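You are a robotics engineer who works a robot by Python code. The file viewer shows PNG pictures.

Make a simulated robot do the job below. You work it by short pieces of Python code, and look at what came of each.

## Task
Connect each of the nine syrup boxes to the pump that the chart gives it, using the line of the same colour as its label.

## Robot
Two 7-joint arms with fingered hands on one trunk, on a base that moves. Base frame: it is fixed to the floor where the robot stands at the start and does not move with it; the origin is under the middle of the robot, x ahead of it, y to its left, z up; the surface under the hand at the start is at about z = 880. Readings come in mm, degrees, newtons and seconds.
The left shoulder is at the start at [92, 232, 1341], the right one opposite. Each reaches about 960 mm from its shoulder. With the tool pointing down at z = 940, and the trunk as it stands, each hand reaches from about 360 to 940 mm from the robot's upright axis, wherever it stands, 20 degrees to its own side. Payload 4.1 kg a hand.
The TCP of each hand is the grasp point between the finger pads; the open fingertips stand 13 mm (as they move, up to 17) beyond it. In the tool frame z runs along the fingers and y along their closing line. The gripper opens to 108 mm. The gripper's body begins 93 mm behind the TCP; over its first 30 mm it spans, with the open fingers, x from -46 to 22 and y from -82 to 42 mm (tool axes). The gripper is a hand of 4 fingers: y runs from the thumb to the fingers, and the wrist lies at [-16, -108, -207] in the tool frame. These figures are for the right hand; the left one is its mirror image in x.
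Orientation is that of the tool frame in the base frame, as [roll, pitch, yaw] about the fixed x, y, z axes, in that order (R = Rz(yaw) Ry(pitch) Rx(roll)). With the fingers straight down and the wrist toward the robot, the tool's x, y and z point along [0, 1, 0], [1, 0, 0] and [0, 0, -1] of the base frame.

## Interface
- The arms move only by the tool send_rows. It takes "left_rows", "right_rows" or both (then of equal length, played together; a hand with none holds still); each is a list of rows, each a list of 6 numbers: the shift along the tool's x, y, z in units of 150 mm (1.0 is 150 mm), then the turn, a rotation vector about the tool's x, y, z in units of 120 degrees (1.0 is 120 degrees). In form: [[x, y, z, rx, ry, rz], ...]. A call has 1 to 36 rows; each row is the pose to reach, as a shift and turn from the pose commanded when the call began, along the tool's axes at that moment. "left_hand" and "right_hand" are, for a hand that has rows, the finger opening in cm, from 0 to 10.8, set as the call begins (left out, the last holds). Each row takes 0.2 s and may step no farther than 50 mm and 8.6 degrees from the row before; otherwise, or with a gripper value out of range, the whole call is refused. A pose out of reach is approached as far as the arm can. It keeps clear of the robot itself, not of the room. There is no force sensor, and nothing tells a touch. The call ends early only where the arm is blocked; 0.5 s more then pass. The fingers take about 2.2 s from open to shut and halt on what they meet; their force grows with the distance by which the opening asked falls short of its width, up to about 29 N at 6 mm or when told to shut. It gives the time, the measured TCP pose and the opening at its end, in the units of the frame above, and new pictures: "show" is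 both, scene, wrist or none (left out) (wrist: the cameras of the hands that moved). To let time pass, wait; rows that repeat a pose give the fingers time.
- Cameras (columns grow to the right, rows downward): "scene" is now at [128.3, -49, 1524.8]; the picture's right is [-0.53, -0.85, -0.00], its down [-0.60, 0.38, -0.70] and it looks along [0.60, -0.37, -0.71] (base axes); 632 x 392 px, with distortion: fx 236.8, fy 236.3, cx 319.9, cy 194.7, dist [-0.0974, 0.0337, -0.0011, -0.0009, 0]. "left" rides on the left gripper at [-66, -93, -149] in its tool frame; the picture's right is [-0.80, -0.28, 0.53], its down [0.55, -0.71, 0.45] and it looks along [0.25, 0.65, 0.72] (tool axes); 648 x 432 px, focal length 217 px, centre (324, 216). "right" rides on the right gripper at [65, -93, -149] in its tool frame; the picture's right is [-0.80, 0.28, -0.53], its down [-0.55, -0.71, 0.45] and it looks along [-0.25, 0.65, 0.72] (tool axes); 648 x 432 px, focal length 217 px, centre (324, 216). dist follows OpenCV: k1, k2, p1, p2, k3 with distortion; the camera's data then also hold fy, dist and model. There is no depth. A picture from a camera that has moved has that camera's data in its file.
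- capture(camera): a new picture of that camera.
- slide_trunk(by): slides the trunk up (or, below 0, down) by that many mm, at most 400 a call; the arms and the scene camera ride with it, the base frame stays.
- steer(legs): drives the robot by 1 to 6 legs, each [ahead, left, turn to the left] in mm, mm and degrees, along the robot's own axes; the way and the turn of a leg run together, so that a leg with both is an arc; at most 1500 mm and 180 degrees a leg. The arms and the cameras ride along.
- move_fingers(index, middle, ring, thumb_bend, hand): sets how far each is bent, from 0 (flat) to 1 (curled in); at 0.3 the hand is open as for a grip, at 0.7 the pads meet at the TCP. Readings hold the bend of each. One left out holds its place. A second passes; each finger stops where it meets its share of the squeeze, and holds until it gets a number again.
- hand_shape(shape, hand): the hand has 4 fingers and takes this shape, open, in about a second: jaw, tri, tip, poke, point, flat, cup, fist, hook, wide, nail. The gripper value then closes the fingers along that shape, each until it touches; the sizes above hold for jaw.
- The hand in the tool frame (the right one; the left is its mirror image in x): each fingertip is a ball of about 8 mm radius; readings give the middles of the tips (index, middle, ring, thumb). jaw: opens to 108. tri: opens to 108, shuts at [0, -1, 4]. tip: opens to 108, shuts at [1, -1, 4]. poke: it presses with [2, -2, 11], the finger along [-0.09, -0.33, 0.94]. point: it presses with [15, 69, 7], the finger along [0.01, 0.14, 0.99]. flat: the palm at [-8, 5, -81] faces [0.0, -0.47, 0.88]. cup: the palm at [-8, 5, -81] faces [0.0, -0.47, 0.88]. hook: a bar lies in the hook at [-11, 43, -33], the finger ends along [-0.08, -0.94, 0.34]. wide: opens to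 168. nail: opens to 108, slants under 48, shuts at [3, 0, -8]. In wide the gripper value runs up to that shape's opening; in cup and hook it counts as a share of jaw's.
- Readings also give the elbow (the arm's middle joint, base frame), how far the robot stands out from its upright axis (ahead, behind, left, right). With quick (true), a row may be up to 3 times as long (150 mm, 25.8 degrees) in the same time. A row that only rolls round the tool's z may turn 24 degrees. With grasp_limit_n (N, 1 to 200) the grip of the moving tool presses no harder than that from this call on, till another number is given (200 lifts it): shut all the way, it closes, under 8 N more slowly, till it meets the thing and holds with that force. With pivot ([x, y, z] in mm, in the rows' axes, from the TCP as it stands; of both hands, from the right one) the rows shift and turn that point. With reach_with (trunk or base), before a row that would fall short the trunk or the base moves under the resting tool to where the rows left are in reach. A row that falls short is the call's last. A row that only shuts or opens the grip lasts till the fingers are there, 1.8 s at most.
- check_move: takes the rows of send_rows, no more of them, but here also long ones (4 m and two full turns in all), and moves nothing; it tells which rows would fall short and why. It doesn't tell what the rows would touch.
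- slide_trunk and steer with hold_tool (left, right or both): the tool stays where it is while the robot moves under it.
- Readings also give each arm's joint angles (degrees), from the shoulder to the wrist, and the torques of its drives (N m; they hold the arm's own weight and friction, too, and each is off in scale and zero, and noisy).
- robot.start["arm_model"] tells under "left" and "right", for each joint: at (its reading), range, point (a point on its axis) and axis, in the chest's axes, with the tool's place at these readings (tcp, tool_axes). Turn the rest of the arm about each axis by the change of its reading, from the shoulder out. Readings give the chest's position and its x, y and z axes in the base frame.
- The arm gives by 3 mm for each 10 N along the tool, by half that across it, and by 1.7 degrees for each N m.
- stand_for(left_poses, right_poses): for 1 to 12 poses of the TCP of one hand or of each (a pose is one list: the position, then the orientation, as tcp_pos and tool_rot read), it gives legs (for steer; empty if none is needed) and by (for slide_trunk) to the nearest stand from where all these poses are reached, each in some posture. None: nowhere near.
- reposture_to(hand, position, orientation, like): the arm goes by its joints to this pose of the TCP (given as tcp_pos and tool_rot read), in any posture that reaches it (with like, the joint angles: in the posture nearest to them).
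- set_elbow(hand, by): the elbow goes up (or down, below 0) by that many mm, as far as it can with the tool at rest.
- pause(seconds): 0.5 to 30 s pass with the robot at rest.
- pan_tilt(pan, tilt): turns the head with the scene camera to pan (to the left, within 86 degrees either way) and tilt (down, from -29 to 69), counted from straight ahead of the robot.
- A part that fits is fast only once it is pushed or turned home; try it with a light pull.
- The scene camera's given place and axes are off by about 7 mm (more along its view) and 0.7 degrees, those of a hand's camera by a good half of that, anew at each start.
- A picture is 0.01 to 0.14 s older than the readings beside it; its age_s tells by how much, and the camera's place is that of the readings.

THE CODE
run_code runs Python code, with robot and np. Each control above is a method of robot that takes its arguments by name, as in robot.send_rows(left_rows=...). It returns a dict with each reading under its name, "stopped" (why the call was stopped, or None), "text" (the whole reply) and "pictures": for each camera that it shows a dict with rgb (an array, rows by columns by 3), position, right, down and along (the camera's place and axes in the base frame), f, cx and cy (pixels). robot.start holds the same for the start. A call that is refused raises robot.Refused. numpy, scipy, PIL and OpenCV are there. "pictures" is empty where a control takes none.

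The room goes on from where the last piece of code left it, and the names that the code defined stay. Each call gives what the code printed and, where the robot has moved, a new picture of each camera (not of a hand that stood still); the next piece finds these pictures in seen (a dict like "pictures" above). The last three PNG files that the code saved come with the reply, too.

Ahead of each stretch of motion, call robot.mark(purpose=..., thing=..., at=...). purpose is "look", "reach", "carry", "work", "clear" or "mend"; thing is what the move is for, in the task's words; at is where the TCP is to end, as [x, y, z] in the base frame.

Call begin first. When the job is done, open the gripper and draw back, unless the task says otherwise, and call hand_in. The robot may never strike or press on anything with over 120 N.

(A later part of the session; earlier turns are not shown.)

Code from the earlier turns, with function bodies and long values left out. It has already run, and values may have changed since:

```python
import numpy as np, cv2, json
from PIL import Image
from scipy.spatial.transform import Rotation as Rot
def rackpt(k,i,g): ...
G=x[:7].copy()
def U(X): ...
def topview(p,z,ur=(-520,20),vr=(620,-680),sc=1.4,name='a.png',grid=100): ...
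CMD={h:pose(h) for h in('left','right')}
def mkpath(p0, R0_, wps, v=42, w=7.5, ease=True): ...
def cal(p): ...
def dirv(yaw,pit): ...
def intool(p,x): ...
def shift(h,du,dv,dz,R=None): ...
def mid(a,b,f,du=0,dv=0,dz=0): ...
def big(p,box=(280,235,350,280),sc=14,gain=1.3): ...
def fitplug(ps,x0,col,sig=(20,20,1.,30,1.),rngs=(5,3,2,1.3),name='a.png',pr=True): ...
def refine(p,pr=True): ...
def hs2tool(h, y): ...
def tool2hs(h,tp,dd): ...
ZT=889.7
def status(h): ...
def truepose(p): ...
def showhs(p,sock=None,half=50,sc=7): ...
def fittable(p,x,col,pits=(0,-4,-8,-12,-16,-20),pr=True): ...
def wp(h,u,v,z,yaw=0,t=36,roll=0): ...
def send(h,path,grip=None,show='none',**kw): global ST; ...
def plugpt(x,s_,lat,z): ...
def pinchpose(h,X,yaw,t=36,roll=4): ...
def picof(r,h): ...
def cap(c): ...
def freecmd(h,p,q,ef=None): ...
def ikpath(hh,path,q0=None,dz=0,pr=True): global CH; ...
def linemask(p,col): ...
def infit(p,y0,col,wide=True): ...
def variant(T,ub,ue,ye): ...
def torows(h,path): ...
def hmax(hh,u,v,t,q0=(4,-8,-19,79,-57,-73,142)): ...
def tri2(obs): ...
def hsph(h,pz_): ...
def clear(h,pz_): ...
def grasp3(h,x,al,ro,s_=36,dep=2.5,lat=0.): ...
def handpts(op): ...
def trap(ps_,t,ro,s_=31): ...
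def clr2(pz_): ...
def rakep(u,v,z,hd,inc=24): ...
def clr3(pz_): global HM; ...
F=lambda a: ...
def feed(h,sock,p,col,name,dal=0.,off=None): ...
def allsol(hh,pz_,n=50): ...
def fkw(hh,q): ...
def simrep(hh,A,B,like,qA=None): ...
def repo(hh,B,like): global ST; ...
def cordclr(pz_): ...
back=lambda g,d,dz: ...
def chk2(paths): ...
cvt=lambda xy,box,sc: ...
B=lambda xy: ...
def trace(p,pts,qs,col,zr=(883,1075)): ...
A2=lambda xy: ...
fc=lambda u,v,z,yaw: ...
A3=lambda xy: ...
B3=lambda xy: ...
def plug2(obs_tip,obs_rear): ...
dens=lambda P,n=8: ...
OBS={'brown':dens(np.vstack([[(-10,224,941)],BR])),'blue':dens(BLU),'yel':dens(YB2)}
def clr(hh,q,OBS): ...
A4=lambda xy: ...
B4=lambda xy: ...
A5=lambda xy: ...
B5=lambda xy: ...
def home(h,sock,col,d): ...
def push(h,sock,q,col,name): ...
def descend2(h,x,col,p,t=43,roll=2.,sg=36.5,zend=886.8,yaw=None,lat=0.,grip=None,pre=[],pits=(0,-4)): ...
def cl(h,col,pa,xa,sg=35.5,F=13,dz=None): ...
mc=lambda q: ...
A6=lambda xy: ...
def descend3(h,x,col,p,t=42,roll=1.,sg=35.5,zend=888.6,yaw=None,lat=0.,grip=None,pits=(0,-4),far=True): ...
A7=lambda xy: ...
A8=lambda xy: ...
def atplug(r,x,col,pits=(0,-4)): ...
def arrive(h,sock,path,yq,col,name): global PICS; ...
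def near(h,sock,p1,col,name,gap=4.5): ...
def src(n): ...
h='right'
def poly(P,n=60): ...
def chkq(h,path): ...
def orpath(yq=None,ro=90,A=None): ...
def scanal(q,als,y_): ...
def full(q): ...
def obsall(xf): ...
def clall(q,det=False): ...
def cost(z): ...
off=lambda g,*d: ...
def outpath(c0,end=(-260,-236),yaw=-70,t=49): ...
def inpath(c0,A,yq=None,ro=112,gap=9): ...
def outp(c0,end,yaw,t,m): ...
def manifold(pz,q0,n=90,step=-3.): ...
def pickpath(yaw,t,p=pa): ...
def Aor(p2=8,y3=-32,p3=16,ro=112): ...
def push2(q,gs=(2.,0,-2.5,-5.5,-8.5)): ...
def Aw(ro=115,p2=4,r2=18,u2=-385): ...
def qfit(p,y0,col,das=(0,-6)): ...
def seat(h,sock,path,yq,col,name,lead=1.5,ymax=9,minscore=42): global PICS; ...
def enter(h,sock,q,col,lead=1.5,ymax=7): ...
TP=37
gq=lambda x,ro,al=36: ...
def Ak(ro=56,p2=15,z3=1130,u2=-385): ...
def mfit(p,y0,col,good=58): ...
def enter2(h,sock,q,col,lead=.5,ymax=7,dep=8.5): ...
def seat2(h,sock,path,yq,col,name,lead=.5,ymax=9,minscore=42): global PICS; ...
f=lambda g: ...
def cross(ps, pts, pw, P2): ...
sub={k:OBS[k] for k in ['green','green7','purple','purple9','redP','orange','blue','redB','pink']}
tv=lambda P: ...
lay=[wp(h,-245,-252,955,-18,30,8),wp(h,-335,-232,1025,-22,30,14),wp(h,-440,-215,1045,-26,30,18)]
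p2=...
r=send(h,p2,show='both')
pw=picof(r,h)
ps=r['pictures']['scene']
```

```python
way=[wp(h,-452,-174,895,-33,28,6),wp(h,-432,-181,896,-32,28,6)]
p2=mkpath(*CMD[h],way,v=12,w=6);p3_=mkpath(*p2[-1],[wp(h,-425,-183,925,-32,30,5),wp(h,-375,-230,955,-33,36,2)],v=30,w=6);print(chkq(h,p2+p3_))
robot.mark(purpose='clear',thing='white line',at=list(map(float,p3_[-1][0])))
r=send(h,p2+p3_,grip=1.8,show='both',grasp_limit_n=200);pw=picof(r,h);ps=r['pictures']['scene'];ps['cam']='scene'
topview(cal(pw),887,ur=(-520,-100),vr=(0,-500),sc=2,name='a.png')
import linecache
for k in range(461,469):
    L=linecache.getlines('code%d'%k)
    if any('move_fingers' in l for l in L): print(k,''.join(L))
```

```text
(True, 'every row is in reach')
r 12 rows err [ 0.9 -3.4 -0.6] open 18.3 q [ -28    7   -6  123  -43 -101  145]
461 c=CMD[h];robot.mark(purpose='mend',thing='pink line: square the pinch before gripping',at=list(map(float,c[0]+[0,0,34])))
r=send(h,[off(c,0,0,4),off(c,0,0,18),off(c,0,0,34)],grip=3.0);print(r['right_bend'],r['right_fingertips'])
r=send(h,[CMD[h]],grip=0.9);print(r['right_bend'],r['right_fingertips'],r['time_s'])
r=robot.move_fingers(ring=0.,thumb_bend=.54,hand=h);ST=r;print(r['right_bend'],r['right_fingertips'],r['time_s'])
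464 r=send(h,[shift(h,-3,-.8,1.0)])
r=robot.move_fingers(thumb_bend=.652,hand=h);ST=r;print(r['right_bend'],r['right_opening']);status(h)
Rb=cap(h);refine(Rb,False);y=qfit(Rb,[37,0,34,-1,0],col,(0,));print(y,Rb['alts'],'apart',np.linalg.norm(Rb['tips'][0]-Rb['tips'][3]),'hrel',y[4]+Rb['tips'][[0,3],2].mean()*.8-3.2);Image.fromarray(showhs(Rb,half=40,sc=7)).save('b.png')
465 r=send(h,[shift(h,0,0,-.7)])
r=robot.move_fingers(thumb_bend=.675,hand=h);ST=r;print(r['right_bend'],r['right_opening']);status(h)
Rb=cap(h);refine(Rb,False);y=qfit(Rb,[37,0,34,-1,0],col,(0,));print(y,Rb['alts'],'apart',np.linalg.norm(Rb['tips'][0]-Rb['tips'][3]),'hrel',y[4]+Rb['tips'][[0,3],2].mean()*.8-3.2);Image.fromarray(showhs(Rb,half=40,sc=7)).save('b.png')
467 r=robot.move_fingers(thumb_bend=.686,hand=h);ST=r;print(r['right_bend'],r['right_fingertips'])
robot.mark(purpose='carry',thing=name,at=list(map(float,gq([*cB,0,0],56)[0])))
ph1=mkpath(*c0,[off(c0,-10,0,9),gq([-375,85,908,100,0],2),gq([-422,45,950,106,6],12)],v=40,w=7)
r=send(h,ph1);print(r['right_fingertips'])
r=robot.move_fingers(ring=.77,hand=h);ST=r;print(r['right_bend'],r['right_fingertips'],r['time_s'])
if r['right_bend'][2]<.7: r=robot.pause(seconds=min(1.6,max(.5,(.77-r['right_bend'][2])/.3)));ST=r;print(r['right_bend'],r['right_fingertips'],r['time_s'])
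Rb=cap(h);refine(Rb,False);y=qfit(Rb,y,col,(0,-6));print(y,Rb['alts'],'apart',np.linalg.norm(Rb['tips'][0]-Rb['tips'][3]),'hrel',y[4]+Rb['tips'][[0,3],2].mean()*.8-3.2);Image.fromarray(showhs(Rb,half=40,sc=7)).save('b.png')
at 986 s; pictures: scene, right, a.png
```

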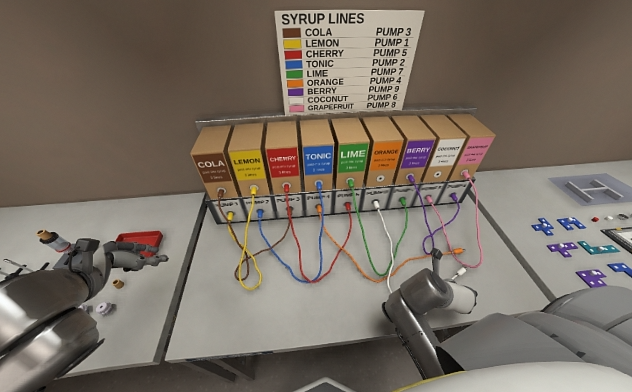

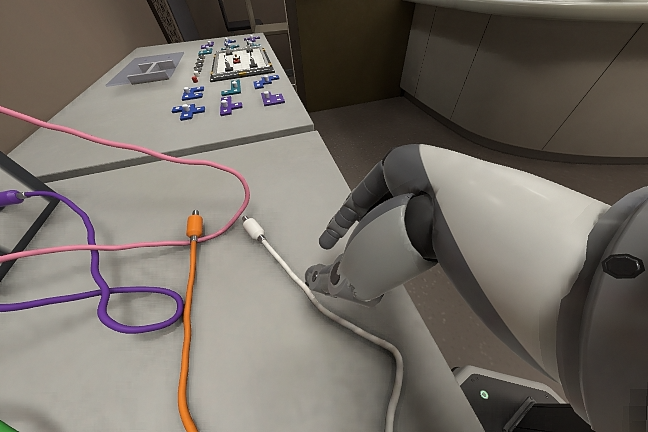

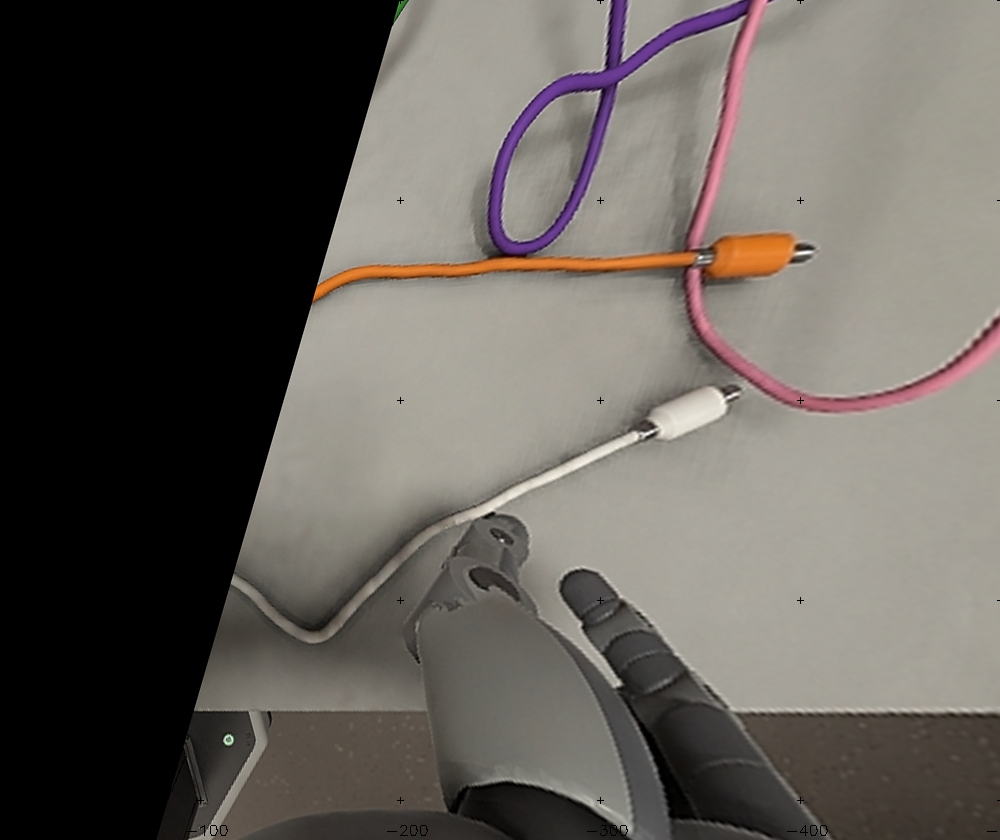

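```python
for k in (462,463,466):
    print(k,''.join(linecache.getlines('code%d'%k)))
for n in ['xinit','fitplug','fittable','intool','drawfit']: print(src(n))
refine(pw)
x=np.array([-295,-367,890.3,-66,0.]);x=fitplug([pw,ps],x,None,sig=(20,20,.5,30,1),name='b.png');print(x)
```

```text
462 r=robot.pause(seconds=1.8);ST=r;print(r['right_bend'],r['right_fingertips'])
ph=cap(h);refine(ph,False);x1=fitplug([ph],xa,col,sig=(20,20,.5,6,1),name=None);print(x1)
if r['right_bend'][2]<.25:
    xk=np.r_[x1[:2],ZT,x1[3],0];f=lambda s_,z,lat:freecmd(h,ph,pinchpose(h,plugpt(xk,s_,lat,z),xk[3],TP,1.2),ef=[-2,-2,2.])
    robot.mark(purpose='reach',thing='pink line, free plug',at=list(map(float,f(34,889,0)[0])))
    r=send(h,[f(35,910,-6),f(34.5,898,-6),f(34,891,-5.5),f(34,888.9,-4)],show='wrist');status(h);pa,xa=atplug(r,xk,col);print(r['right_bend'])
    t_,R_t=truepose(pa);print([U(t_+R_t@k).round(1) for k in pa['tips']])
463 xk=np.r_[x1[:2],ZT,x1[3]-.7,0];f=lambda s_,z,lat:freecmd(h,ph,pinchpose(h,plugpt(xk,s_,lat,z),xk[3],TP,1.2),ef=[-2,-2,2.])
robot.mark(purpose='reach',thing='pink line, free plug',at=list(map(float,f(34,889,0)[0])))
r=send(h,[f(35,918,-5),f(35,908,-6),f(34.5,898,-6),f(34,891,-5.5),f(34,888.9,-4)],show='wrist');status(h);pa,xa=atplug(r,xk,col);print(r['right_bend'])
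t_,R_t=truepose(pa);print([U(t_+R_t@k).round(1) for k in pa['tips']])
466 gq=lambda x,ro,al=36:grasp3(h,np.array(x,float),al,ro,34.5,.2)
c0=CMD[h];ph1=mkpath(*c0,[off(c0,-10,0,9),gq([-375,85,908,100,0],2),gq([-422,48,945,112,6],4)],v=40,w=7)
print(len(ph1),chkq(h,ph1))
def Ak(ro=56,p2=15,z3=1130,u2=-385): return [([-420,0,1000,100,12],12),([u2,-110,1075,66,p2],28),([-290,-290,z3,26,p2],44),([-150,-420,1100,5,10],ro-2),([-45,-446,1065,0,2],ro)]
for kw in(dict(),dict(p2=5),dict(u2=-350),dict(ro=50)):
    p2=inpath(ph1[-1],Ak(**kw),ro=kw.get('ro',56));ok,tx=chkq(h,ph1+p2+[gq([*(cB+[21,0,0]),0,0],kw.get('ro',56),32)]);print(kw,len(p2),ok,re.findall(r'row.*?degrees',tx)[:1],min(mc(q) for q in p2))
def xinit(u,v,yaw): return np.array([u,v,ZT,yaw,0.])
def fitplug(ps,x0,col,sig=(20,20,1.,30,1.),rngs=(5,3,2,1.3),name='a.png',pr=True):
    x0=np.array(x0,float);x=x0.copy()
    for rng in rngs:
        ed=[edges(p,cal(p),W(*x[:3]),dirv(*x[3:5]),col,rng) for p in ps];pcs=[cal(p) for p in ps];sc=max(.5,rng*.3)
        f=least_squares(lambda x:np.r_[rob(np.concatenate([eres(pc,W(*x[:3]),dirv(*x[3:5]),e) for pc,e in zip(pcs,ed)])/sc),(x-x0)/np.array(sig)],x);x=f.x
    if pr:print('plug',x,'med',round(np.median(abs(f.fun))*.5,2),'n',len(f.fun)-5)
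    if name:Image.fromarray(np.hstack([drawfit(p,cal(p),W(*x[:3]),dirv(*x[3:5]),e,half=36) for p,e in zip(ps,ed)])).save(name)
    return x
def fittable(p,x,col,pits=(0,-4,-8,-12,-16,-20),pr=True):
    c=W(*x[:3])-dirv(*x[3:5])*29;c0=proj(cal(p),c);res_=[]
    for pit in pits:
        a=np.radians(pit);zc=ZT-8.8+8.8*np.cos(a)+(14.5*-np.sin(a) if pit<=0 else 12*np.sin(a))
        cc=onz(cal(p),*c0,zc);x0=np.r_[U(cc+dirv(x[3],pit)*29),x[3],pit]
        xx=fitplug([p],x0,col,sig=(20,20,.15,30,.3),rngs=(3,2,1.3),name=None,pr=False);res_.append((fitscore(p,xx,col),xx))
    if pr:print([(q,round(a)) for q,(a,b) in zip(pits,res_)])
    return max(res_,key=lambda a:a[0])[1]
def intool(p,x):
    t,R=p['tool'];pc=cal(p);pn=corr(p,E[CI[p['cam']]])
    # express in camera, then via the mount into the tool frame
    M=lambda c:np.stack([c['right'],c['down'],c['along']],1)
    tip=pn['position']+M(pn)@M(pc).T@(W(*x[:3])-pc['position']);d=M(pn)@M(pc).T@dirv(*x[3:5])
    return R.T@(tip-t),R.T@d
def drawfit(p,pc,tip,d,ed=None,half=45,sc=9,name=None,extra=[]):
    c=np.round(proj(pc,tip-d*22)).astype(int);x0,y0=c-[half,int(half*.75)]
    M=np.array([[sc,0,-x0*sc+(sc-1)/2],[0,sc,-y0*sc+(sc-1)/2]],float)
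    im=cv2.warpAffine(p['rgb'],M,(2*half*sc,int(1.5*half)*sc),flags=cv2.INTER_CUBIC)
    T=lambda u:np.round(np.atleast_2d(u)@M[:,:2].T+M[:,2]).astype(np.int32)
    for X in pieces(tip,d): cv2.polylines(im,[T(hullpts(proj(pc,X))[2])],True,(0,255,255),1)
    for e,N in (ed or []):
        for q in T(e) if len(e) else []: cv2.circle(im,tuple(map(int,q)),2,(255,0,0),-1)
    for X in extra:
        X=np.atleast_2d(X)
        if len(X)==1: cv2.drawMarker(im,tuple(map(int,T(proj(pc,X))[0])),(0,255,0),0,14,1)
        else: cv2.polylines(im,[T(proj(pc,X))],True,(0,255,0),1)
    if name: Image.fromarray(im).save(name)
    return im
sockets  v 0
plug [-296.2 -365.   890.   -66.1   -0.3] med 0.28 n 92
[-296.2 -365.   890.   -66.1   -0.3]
at 986 s; pictures: b.png
```

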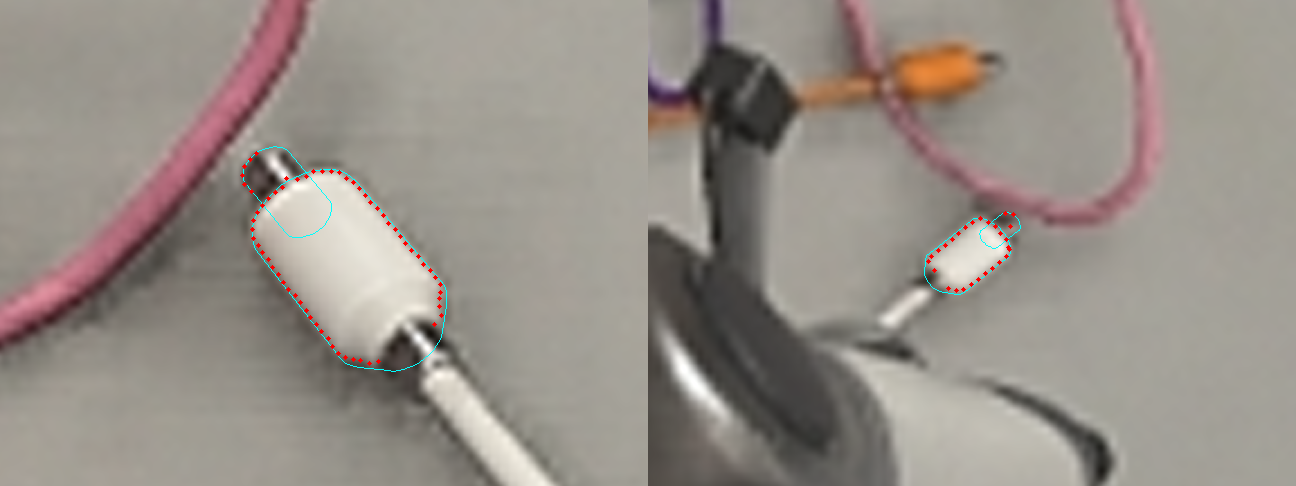

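```python
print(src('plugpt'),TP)
sock=('B',8);name='white line into the COCONUT box';cB=U(rackpt(*sock,G));print(cB)
OBS['pink']=poly([(-10,-336,941),(-93,-340,936),(-150,-342,915),(-217,-344,890),(-262,-350,885),(-292,-385,888),(-295,-425,895),(-270,-445,910),(-215,-447,955),(-160,-440,1005),(-107,-441,1040),(-45,-448,1060),(-10,-448,1061)],120);sub['pink']=OBS['pink']
xk=np.r_[x[:2],ZT,x[3],0]
P=lambda s_,z,lat,t=37,ro=1:pinchpose(h,plugpt(xk,s_,lat,z),xk[3],t,ro)
app=mkpath(*CMD[h],[wp(h,-345,-290,945,-52,37,1),P(35,930,-5)],v=40,w=7)+[P(34,889,0)]
print(len(app),chkq(h,app),clr(h,app[-1],sub));o1=ikpath(h,app)
gq=lambda x,ro,al=44:grasp3(h,np.array(x,float),al,ro,33,1.)
def Ak(ro=56,z3=1105): return [([-275,-372,975,-50,0],14),([-215,-365,1065,-26,4],34),([-125,-345,1085,-8,4],ro-4),([-45,-336,1065,0,1],ro)]
for ro in (45,56,70):
    p2=inpath(P(34,922,0),Ak(ro),None,ro);print(ro,len(p2),chkq(h,app+[P(34,922,0)]+p2+[gq([*(cB+[21,0,0]),0,0],ro,40)]),[mc(q_) for q_ in p2],clr(h,gq([*(cB+[14,0,0]),0,0],ro),sub));o2=ikpath(h,p2,o1[-1][2]);print([o[2] for o in o2[::3]])
```

```text
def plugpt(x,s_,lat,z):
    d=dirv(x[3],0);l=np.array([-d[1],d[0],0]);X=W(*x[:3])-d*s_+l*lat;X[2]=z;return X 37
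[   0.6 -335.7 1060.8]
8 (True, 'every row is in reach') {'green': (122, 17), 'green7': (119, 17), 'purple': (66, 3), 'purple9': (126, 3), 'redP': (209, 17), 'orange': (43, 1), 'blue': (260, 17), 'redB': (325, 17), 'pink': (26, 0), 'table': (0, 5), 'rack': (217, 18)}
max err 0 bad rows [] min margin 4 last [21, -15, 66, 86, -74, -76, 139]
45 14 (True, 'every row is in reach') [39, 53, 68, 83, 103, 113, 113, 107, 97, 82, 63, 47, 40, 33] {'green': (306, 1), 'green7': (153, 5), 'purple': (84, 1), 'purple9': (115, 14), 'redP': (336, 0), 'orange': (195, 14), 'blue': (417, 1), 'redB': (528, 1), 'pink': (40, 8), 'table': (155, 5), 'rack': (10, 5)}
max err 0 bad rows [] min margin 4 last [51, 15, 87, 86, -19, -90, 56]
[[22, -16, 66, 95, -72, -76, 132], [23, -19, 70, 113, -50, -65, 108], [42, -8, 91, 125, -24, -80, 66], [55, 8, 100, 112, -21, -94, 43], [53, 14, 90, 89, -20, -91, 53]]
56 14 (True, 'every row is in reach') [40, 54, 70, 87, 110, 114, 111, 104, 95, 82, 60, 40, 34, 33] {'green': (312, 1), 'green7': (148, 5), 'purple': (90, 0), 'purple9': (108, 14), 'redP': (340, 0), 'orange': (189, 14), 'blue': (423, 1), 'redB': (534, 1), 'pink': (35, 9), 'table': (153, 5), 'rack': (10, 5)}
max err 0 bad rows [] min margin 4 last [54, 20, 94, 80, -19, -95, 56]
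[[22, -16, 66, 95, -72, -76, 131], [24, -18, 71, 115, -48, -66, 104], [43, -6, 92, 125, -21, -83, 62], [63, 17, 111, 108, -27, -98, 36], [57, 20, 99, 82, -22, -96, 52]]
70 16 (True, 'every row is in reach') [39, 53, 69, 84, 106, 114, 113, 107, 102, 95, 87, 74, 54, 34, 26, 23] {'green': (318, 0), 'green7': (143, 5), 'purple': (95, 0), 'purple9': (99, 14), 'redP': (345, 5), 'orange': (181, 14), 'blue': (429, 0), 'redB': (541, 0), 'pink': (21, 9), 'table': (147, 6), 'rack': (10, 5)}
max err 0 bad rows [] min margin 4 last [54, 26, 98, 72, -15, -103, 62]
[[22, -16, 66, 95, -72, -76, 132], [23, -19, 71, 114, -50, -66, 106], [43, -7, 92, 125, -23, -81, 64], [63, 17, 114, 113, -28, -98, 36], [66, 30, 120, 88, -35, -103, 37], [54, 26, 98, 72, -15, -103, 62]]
at 986 s; pictures: scene
```

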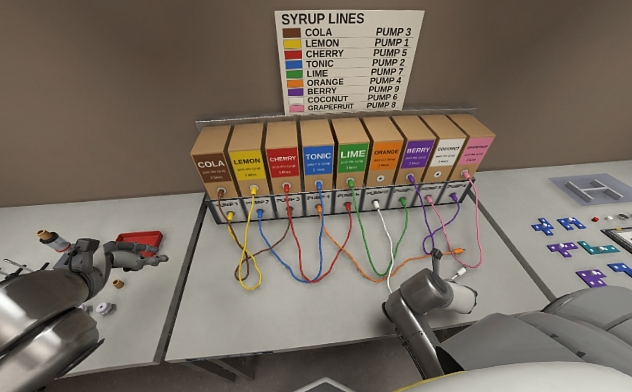

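```python
app=mkpath(*CMD[h],[wp(h,-345,-290,947,-52,37,1),P(35,932,-5)],v=22,w=4)
robot.mark(purpose='reach',thing='white line, free plug',at=list(map(float,P(34,889,0)[0])))
r=send(h,app[:3],grip=0.9);print(r['right_bend'],r['right_fingertips'])
r=robot.move_fingers(ring=0.,thumb_bend=.54,hand=h);ST=r;print(r['right_bend'],r['time_s'])
r=send(h,app[3:],show='wrist');print(r['right_bend'],r['right_fingertips'],r['time_s'])
ph=picof(r,h);refine(ph,False);x1=fitplug([ph],x,None,sig=(20,20,.5,10,1),name='a.png')
```

```text
r 3 rows err [ 0.9 -2.  -0.7] open 11.7 q [ -22    6    0  119  -42 -105  146]
[0.71, 0.95, 0.97, 0.66] [[4.2, 5.9, 2.0], [-9.6, -3.8, -53.7], [-27.4, -7.0, -63.1], [1.7, -3.0, -0.1]]
[0.76, 0.97, 0.8, 0.55] 988.5
r 8 rows err [ 1.  -1.3  1.1] open 9.5 q [  -3    5   21   97  -43 -110  151]
[0.76, 0.97, 0.24, 0.55] [[4.5, -7.6, -3.8], [-10.1, -4.5, -57.3], [-32.5, 72.2, -12.9], [-2.0, -30.4, 2.8]] 990.6
plug [-296.5 -363.3  889.9  -66.1   -0.8] med 0.14 n 80
at 991 s; pictures: scene, right, a.png
```

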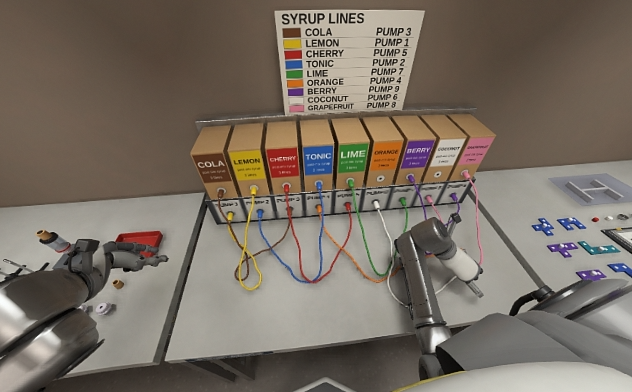

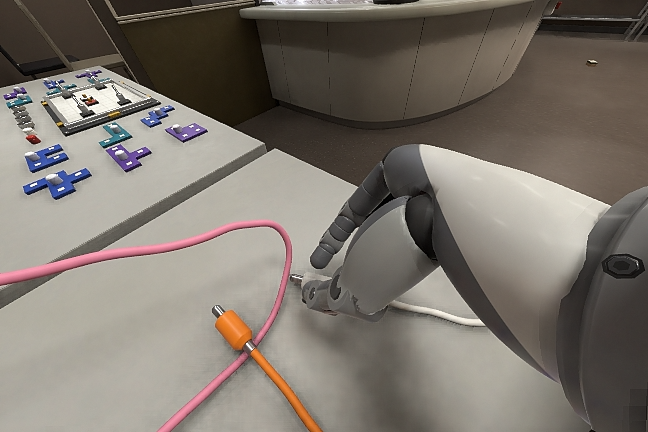

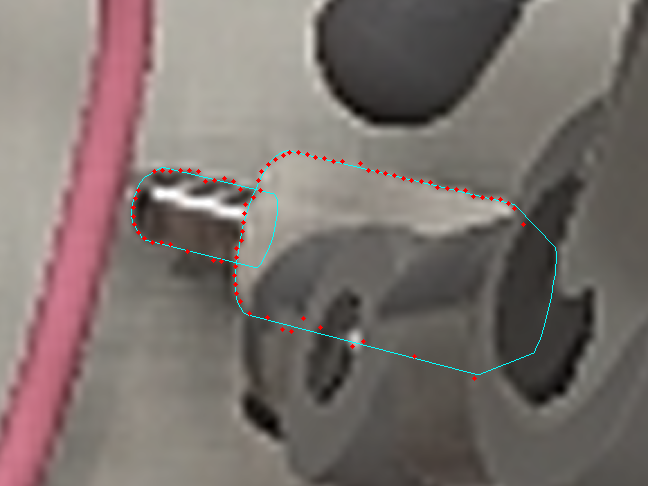

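```python
robot.mark(purpose='mend',thing='white line, free plug',at=list(map(float,CMD[h][0])))
r=send(h,[CMD[h]],grip=3.0);print(r['right_bend'],r['right_fingertips'],r['time_s'])
if r['right_bend'][2]<.9: r=robot.pause(seconds=.6);ST=r;print(r['right_bend'],r['right_fingertips'],r['time_s'])
r=send(h,[CMD[h]],grip=0.9);print(r['right_bend'],r['right_fingertips'],r['time_s'])
if 10.5<r['right_fingertips'][0][1]<16:
    r=robot.move_fingers(ring=0.,thumb_bend=.54,hand=h);ST=r;print(r['right_bend'],r['right_fingertips'],r['time_s'])
```

```text
r 1 rows err [ 1.1 -1.   0.9] open 30.7 q [  -3    5   21   97  -43 -110  151]
[0.59, 0.94, 0.95, 0.58] [[0.3, 22.3, 4.1], [-9.0, -3.3, -52.1], [-26.7, -8.2, -58.5], [-0.3, -22.8, 2.7]] 991.5
r 1 rows err [ 1.  -1.   0.9] open 10.4 q [  -3    5   21   97  -43 -110  151]
[0.72, 0.95, 0.96, 0.66] [[4.1, 3.9, 1.7], [-9.1, -4.8, -53.5], [-27.0, -6.9, -62.0], [0.8, -6.8, 0.9]] 992.8
at 993 s; pictures: scene
```

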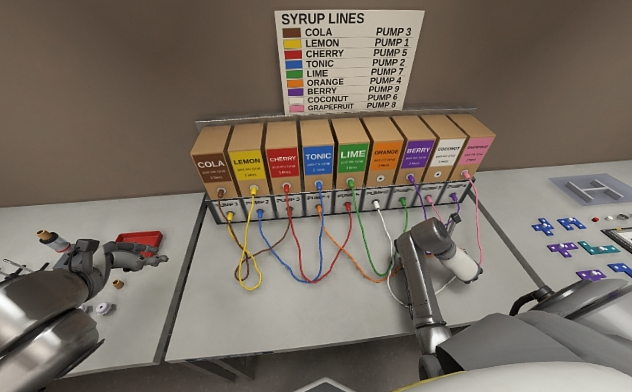

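```python
r=send(h,[CMD[h]],grip=1.4);print(r['right_bend'],r['right_fingertips'],r['time_s'])
if 11.5<r['right_fingertips'][0][1]<17.5:
    r=robot.move_fingers(ring=0.,thumb_bend=.54,hand=h);ST=r;print(r['right_bend'],r['right_fingertips'],r['time_s'])
```

```text
r 1 rows err [ 1.1 -1.   0.9] open 13.5 q [  -3    5   21   97  -43 -110  151]
[0.65, 0.93, 0.95, 0.65] [[0.4, 13.8, 4.8], [-8.5, -4.5, -51.2], [-26.6, -7.2, -60.1], [0.7, -14.9, 3.6]] 993.3
[0.65, 0.93, 0.79, 0.55] [[0.4, 13.8, 4.8], [-9.0, -3.8, -50.0], [-28.9, 3.7, -31.3], [-2.3, -30.2, 3.2]] 994.6
at 995 s; pictures: scene, right
```

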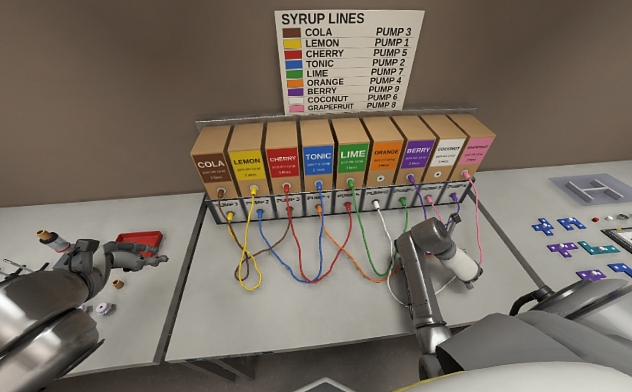

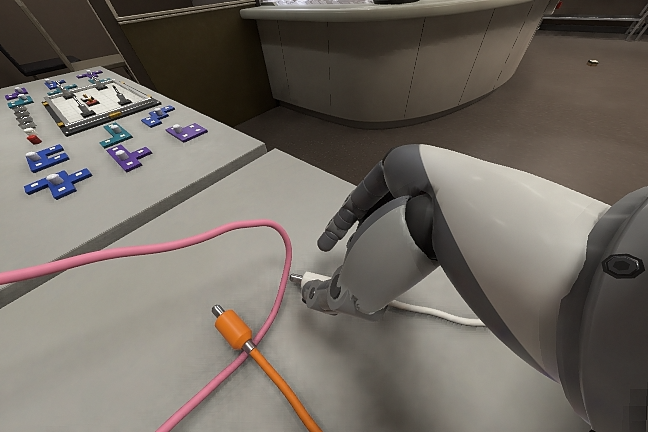

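```python
r=robot.pause(seconds=.5);ST=r;print(r['right_bend'],r['time_s'])
if r['right_bend'][2]>.15: r=robot.pause(seconds=float(np.clip((r['right_bend'][2]-.1)/.33,.5,2.5)));ST=r;print(r['right_bend'],r['right_fingertips'],r['time_s'])
ph=cap(h);refine(ph,False);x1=fitplug([ph],x1,None,sig=(20,20,.5,6,1),name=None)
if r['right_bend'][2]<.25:
    xk=np.r_[x1[:2],ZT,x1[3],0];f=lambda s_,z,lat:freecmd(h,ph,pinchpose(h,plugpt(xk,s_,lat,z),xk[3],37,.6),ef=[.5,-1,1.2])
    robot.mark(purpose='reach',thing='white line, free plug',at=list(map(float,f(34,889,0)[0])))
    r=send(h,[f(35,918,-5),f(35,906,-6),f(34.5,897,-6),f(34,891.5,-5.5),f(34,889.8,-4.5)],show='wrist');status(h);pa,xa=atplug(r,xk,None);print(r['right_bend'])
    t_,R_t=truepose(pa);print([U(t_+R_t@k).round(1) for k in pa['tips']])
```

```text
[0.65, 0.93, 0.71, 0.55] 995.1
[0.65, 0.93, 0.21, 0.55] [[0.4, 13.8, 4.8], [-9.0, -3.8, -50.0], [-32.9, 77.2, -12.6], [-2.3, -30.2, 3.2]] 996.9
plug [-295.7 -362.9  889.8  -66.    -0.8] med 0.09 n 82
r 5 rows err [-1.6 -0.8  2.4] open 28.2 q [  -3    4   22   91  -42 -105  156]
pinch [-315.4 -336.6  891.5] [[0.4, 13.8, 4.8], [-9.0, -3.8, -50.0], [-34.9, 100.6, -20.6], [-2.3, -28.9, 2.5]] [2.87, 4.07, 0.28, 6.35, -0.03, -0.25, -0.19] t 998.4
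[(0, 100), (-4, 98)]
plug [-295.2 -362.2  889.7  -66.1   -0.1] in hand [37.1 -0.2 34.2 -7.6 -0.2]
by size [38.3  0.8 33.7 -8.4  1.2]
[0.65, 0.93, 0.05, 0.54]
[array([-328.3, -340.2,  889.1]), array([-329.3, -296.4,  927.6]), array([-425.2, -335.2,  885.9]), array([-290.6, -319.8,  890.3])]
at 998 s; pictures: scene, right, a.png
```

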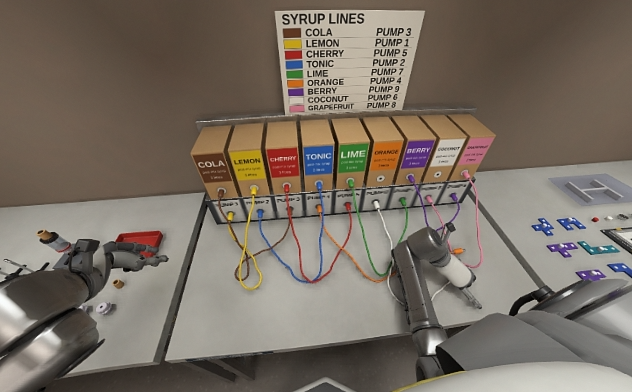

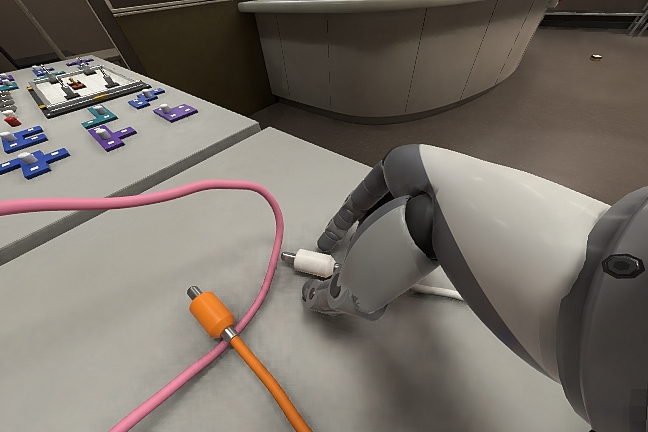

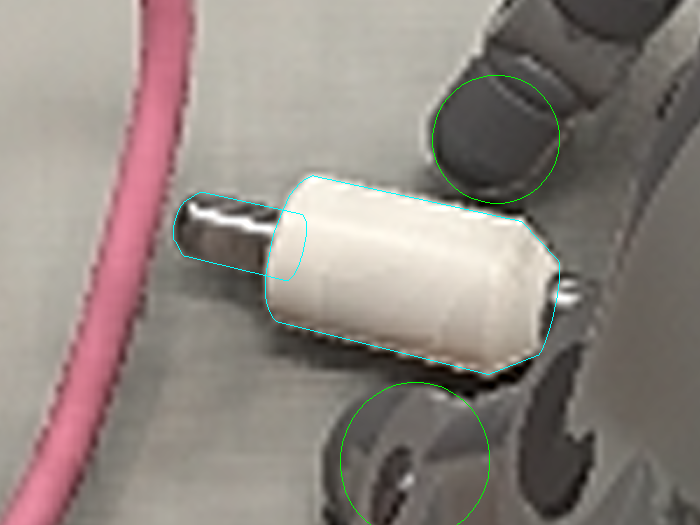

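```python
r=send(h,[shift(h,4.1,1.8,.2)])
r=robot.move_fingers(thumb_bend=.70,hand=h);ST=r;print(r['right_bend'],r['right_opening']);status(h)
Rb=cap(h);refine(Rb,False);y=mfit(Rb,[37,0,34,-1,0],None,75);print(y,Rb['alts'],'apart',np.linalg.norm(Rb['tips'][0]-Rb['tips'][3]),'hrel',y[4]+Rb['tips'][[0,3],2].mean()*.8-3.2);Image.fromarray(showhs(Rb,half=40,sc=7)).save('b.png')
```

```text
r 1 rows err [-3.1 -1.5  0.6] open 30.3 q [  -2    4   22   90  -43 -105  156]
[0.65, 0.93, 0.01, 0.6] 21.8
pinch [-309.3 -333.8  890.7] [[0.4, 13.8, 4.8], [-9.0, -3.8, -50.0], [-35.1, 105.9, -26.3], [-1.6, -21.4, 2.4]] [2.76, 4.25, 0.86, 6.05, -0.22, -0.72, -0.15] t 1000.1
[38.5  0.4 34.3 -4.3  0.8] [(92, 39.2), (94, 38.5)] apart 35.33836442168766 hrel 0.4553636366852203
at 1000 s; pictures: scene, right, b.png
```

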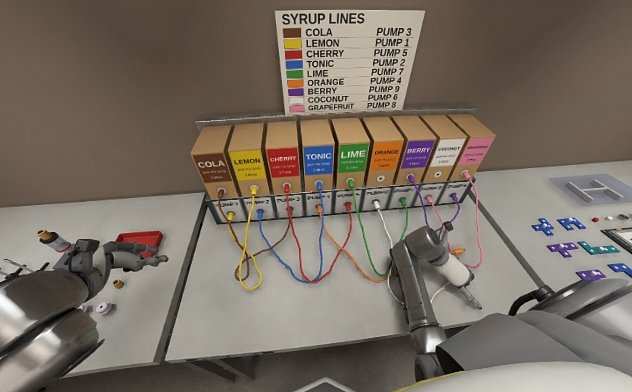

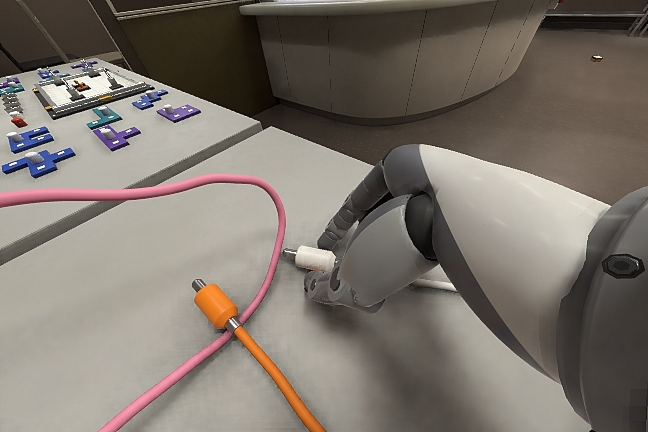

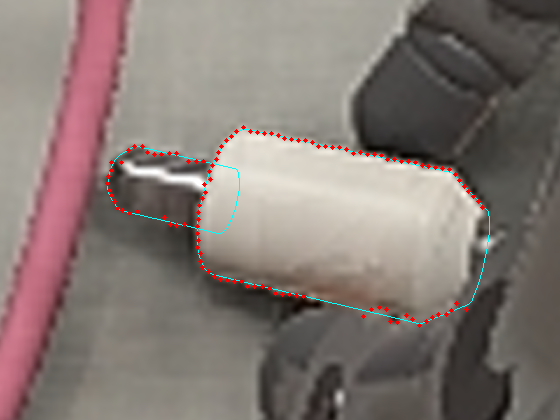

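```python
r=robot.pause(seconds=.5);ST=r;print(r['right_bend'],r['right_opening']);status(h)
tips=np.array(r['right_fingertips']);print(np.linalg.norm(tips[0]-tips[3]))
Rb=cap(h);refine(Rb,False);y=mfit(Rb,y,None,70);print(y,Rb['alts'],'hrel',y[4]+Rb['tips'][[0,3],2].mean()*.8-3.2);Image.fromarray(showhs(Rb,half=40,sc=7)).save('b.png')
```

```text
[0.65, 0.93, 0.01, 0.6] 21.8
pinch [-309.4 -333.9  890.7] [[0.4, 13.8, 4.8], [-9.0, -3.8, -50.0], [-35.1, 105.9, -26.3], [-1.6, -21.4, 2.4]] [2.38, 4.74, 0.49, 5.57, -0.27, -0.68, -0.14] t 1000.6
35.33836442168766
[37.9 -0.5 34.3 -4.1  0.5] [(93, 38.1), (93, 37.9)] hrel 0.2279288322345936
at 1001 s; pictures: scene, b.png
```

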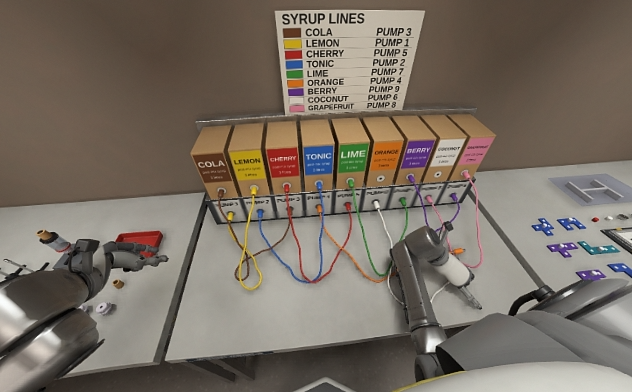

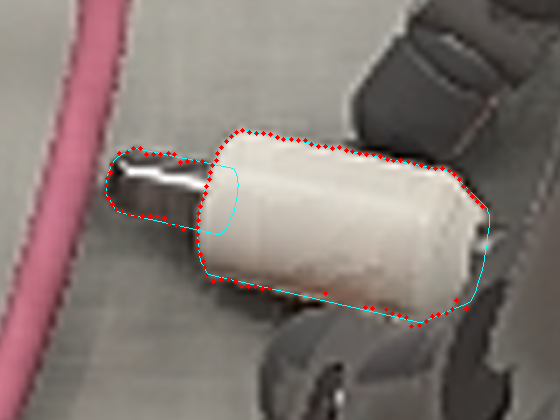

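```python
c0=CMD[h];ax=dirv(xa[3],0);piv=c0[0]+c0[1]@np.array([.4,13.8,4.8])
for sg_ in (1,-1):
    Rr=Rot.from_rotvec(ax*np.radians(1.8)*sg_).as_matrix();c1=(piv+Rr@(c0[0]-piv),Rr@c0[1])
    if (c1[0]+c1[1]@np.array([0,-21,2.]))[2]>(c0[0]+c0[1]@np.array([0,-21,2.]))[2]: break
r=send(h,[c1])
r=robot.move_fingers(thumb_bend=.70,hand=h);ST=r;print(r['right_bend'],r['right_opening']);status(h)
Rb=cap(h);refine(Rb,False);y=mfit(Rb,y,None,70);print(y,Rb['alts'],'apart',np.linalg.norm(Rb['tips'][0]-Rb['tips'][3]),'hrel',y[4]+Rb['tips'][[0,3],2].mean()*.8-3.2);Image.fromarray(showhs(Rb,half=40,sc=7)).save('b.png')
```

```text
r 1 rows err [-0.9 -0.6 -0. ] open 17.8 q [  -2    4   22   91  -42 -104  156]
[0.63, 0.93, 0.01, 0.62] 19.2
pinch [-311.3 -336.1  890.8] [[0.8, 15.8, 4.6], [-8.9, -3.4, -50.8], [-35.1, 105.9, -26.3], [-0.6, -17.8, 2.6]] [4.59, 4.62, 0.0, 7.14, -0.17, 0.17, 0.05] t 1002.7
[39.2  0.4 35.  -1.3 -1.4] [(51, 41.2), (50, 39.9), (43, 34.0), (63, 36.6), (55, 41.4), (41, 34.2), (74, 39.2)] apart 33.688573730569246 hrel -1.704034007925036
at 1003 s; pictures: scene, right, b.png
```

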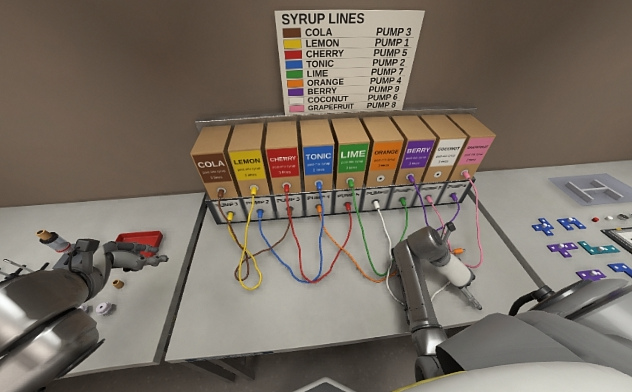

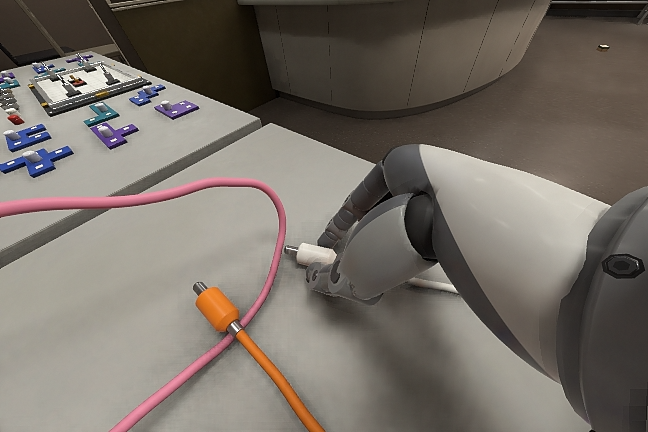

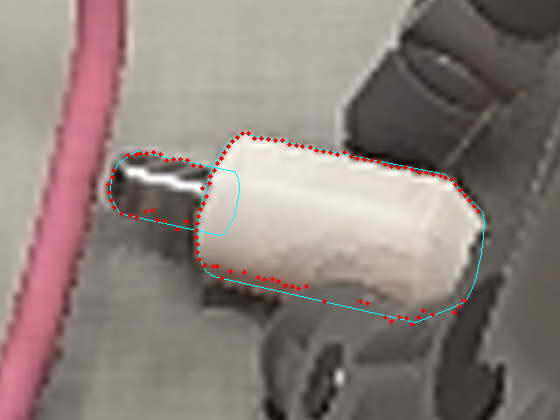

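```python
r=robot.pause(seconds=.5);ST=r;print(r['right_bend'],r['right_opening']);status(h)
Rb=cap(h);refine(Rb,False);y=mfit(Rb,[39,0,34.5,-1,0],None,85);print(y,Rb['alts'],'apart',np.linalg.norm(Rb['tips'][0]-Rb['tips'][3]),'hrel',y[4]+Rb['tips'][[0,3],2].mean()*.8-3.2);Image.fromarray(showhs(Rb,half=40,sc=10)).save('b.png')
xb=fittable(Rb,xa,None,pits=(0,));print(xb,tool2hs(h,*intool(Rb,xb)));t_,R_t=truepose(Rb);print([U(t_+R_t@k).round(1) for k in Rb['tips']])
```

```text
[0.54, 0.93, 0.01, 0.77] 13.1
pinch [-309.5 -334.3  893.8] [[-0.3, 25.2, 7.1], [-8.8, -4.2, -49.8], [-35.1, 105.9, -26.3], [1.4, -1.4, 1.9]] [2.42, 3.82, 0.25, 4.89, 0.16, -0.92, -0.03] t 1003.5
[37.5  2.  36.3 11.  -2.1] [(78, 37.5), (70, 38.2), (41, 43.3), (77, 37.2), (54, 41.9), (42, 28.7), (74, 39.3), (67, 23.0)] apart 27.156767112452837 hrel -1.712847398763008
[(0, 22)]
[-295.1 -361.7  889.7  -65.6    0. ] [37.3 -0.4 33.4 -2.7 -3. ]
[array([-333.7, -344.2,  888.7]), array([-325.3, -295.3,  930.1]), array([-427. , -333.2,  890.4]), array([-310.3, -331.8,  895.1])]
at 1004 s; pictures: scene, b.png
```

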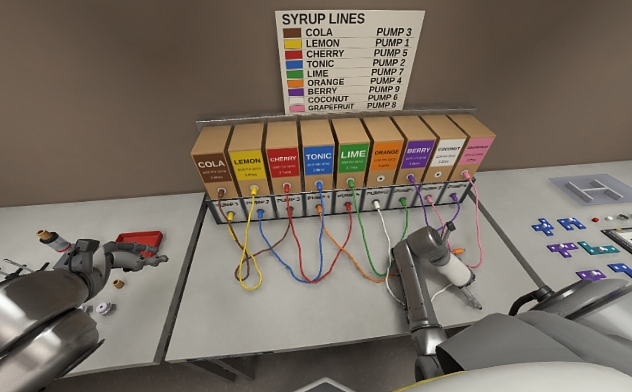

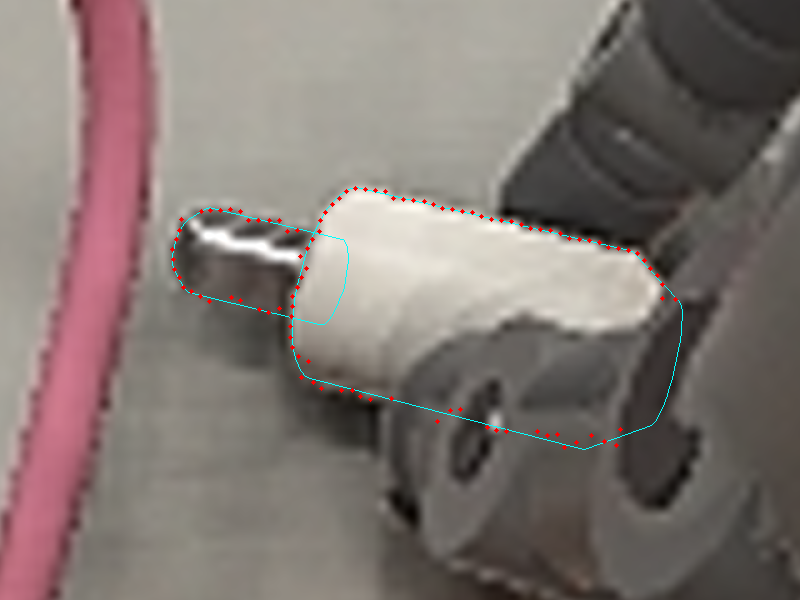

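```python
r=send(h,[c0,c0,c0],grasp_limit_n=10,show='wrist');print(r['right_shape'],r['right_bend']);status(h)
Rb=picof(r,h);refine(Rb,False);y=mfit(Rb,y,None,80);print(y,Rb['alts'],'apart',np.linalg.norm(Rb['tips'][0]-Rb['tips'][3]),'hrel',y[4]+Rb['tips'][[0,3],2].mean()*.8-3.2);Image.fromarray(showhs(Rb,half=40,sc=10)).save('b.png')
t_,R_t=truepose(Rb);print([U(t_+R_t@k).round(1) for k in Rb['tips']]);tp,dd=hs2tool(h,y);print(U(t_+R_t@(tp-dd*y[2])))
```

```text
r 3 rows err [-1.2 -1.1  2. ] open 14.7 q [  -2    4   22   90  -43 -105  156]
fingers [0.59, 0.93, 0.0, 0.7]
pinch [-311.  -335.2  891.3] [[0.3, 20.9, 6.1], [-9.3, -4.0, -51.0], [-35.1, 105.6, -25.5], [1.2, -9.7, 2.6]] [4.71, 3.98, -0.33, 7.46, -0.33, -0.17, -0.03] t 1004.7
[37.   1.8 35.7  5.1 -1.9] [(84, 37.8), (85, 37.0)] apart 30.812659735894268 hrel -1.641056681911438
[array([-330.2, -343.7,  888.9]), array([-324.9, -295.2,  928.9]), array([-426.8, -334.4,  891.5]), array([-302.8, -330.1,  892.6])]
[-316.3 -335.9  888.7]
at 1005 s; pictures: scene, b.png
```

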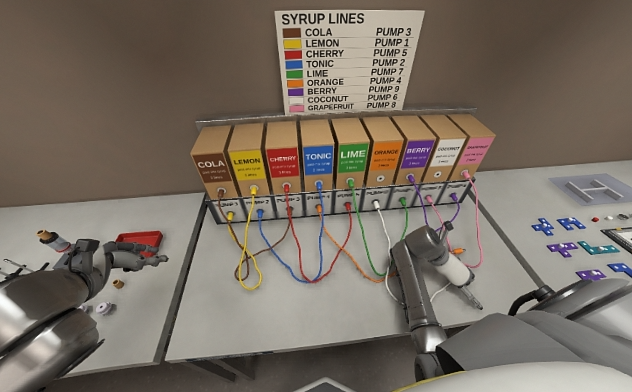

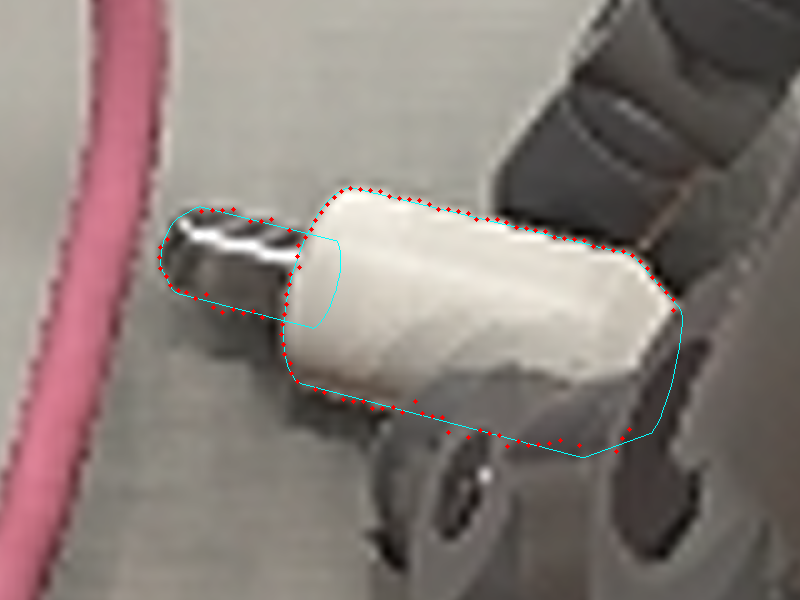

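```python
piv=c0[0]+c0[1]@np.array([.4,17,5.3]);Rr=Rot.from_rotvec(ax*np.radians(-3.5)*sg_).as_matrix();c2=(piv+Rr@(c0[0]-piv)+[0,0,-1.0],Rr@c0[1])
r=send(h,[c0,mid(c0,c2,.5),c2],grasp_limit_n=3);status(h)
r=send(h,[c2,c2],grasp_limit_n=10,show='wrist');print(r['right_shape'],r['right_bend']);status(h)
Rb=picof(r,h);refine(Rb,False);y=mfit(Rb,y,None,80);print(y,Rb['alts'],'apart',np.linalg.norm(Rb['tips'][0]-Rb['tips'][3]),'hrel',y[4]+Rb['tips'][[0,3],2].mean()*.8-3.2);Image.fromarray(showhs(Rb,half=40,sc=10)).save('b.png')
t_,R_t=truepose(Rb);print([U(t_+R_t@k).round(1) for k in Rb['tips']]);tp,dd=hs2tool(h,y);print(U(t_+R_t@(tp-dd*y[2])))
```

```text
r 3 rows err [-0.2  0.6  3.3] open 15.7 q [  -1    5   21   87  -45 -106  156]
pinch [-309.9 -333.5  890.6] [[0.3, 20.9, 6.1], [-9.3, -4.0, -51.0], [-35.1, 103.0, -23.6], [1.2, -9.7, 2.6]] [2.33, 2.8, 0.12, 5.94, 0.47, -0.54, -0.21] t 1005.8
r 2 rows err [-0.7  0.5  3.4] open 15.6 q [  -1    5   21   87  -45 -106  156]
fingers [0.58, 0.93, 0.0, 0.71]
pinch [-310.4 -333.5  890.7] [[0.3, 20.9, 6.1], [-9.3, -4.0, -51.0], [-34.4, 106.5, -25.9], [0.7, -9.7, 4.1]] [3.14, 2.71, 0.22, 5.39, 0.43, -0.52, -0.27] t 1006.7
[38.5  2.1 35.8  5.1 -1.2] [(72, 37.7), (69, 36.9), (45, 33.8), (59, 35.5), (76, 38.5), (45, 31.2), (63, 41.1), (54, 17.1)] apart 30.667898525983155 hrel -0.317137355094232
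[array([-329.7, -341.4,  889.1]), array([-322.2, -292.1,  927.6]), array([-426.7, -332.5,  897.4]), array([-302. , -328.3,  889.6])]
[-315.8 -333.6  888.7]
at 1007 s; pictures: scene, right, b.png
```

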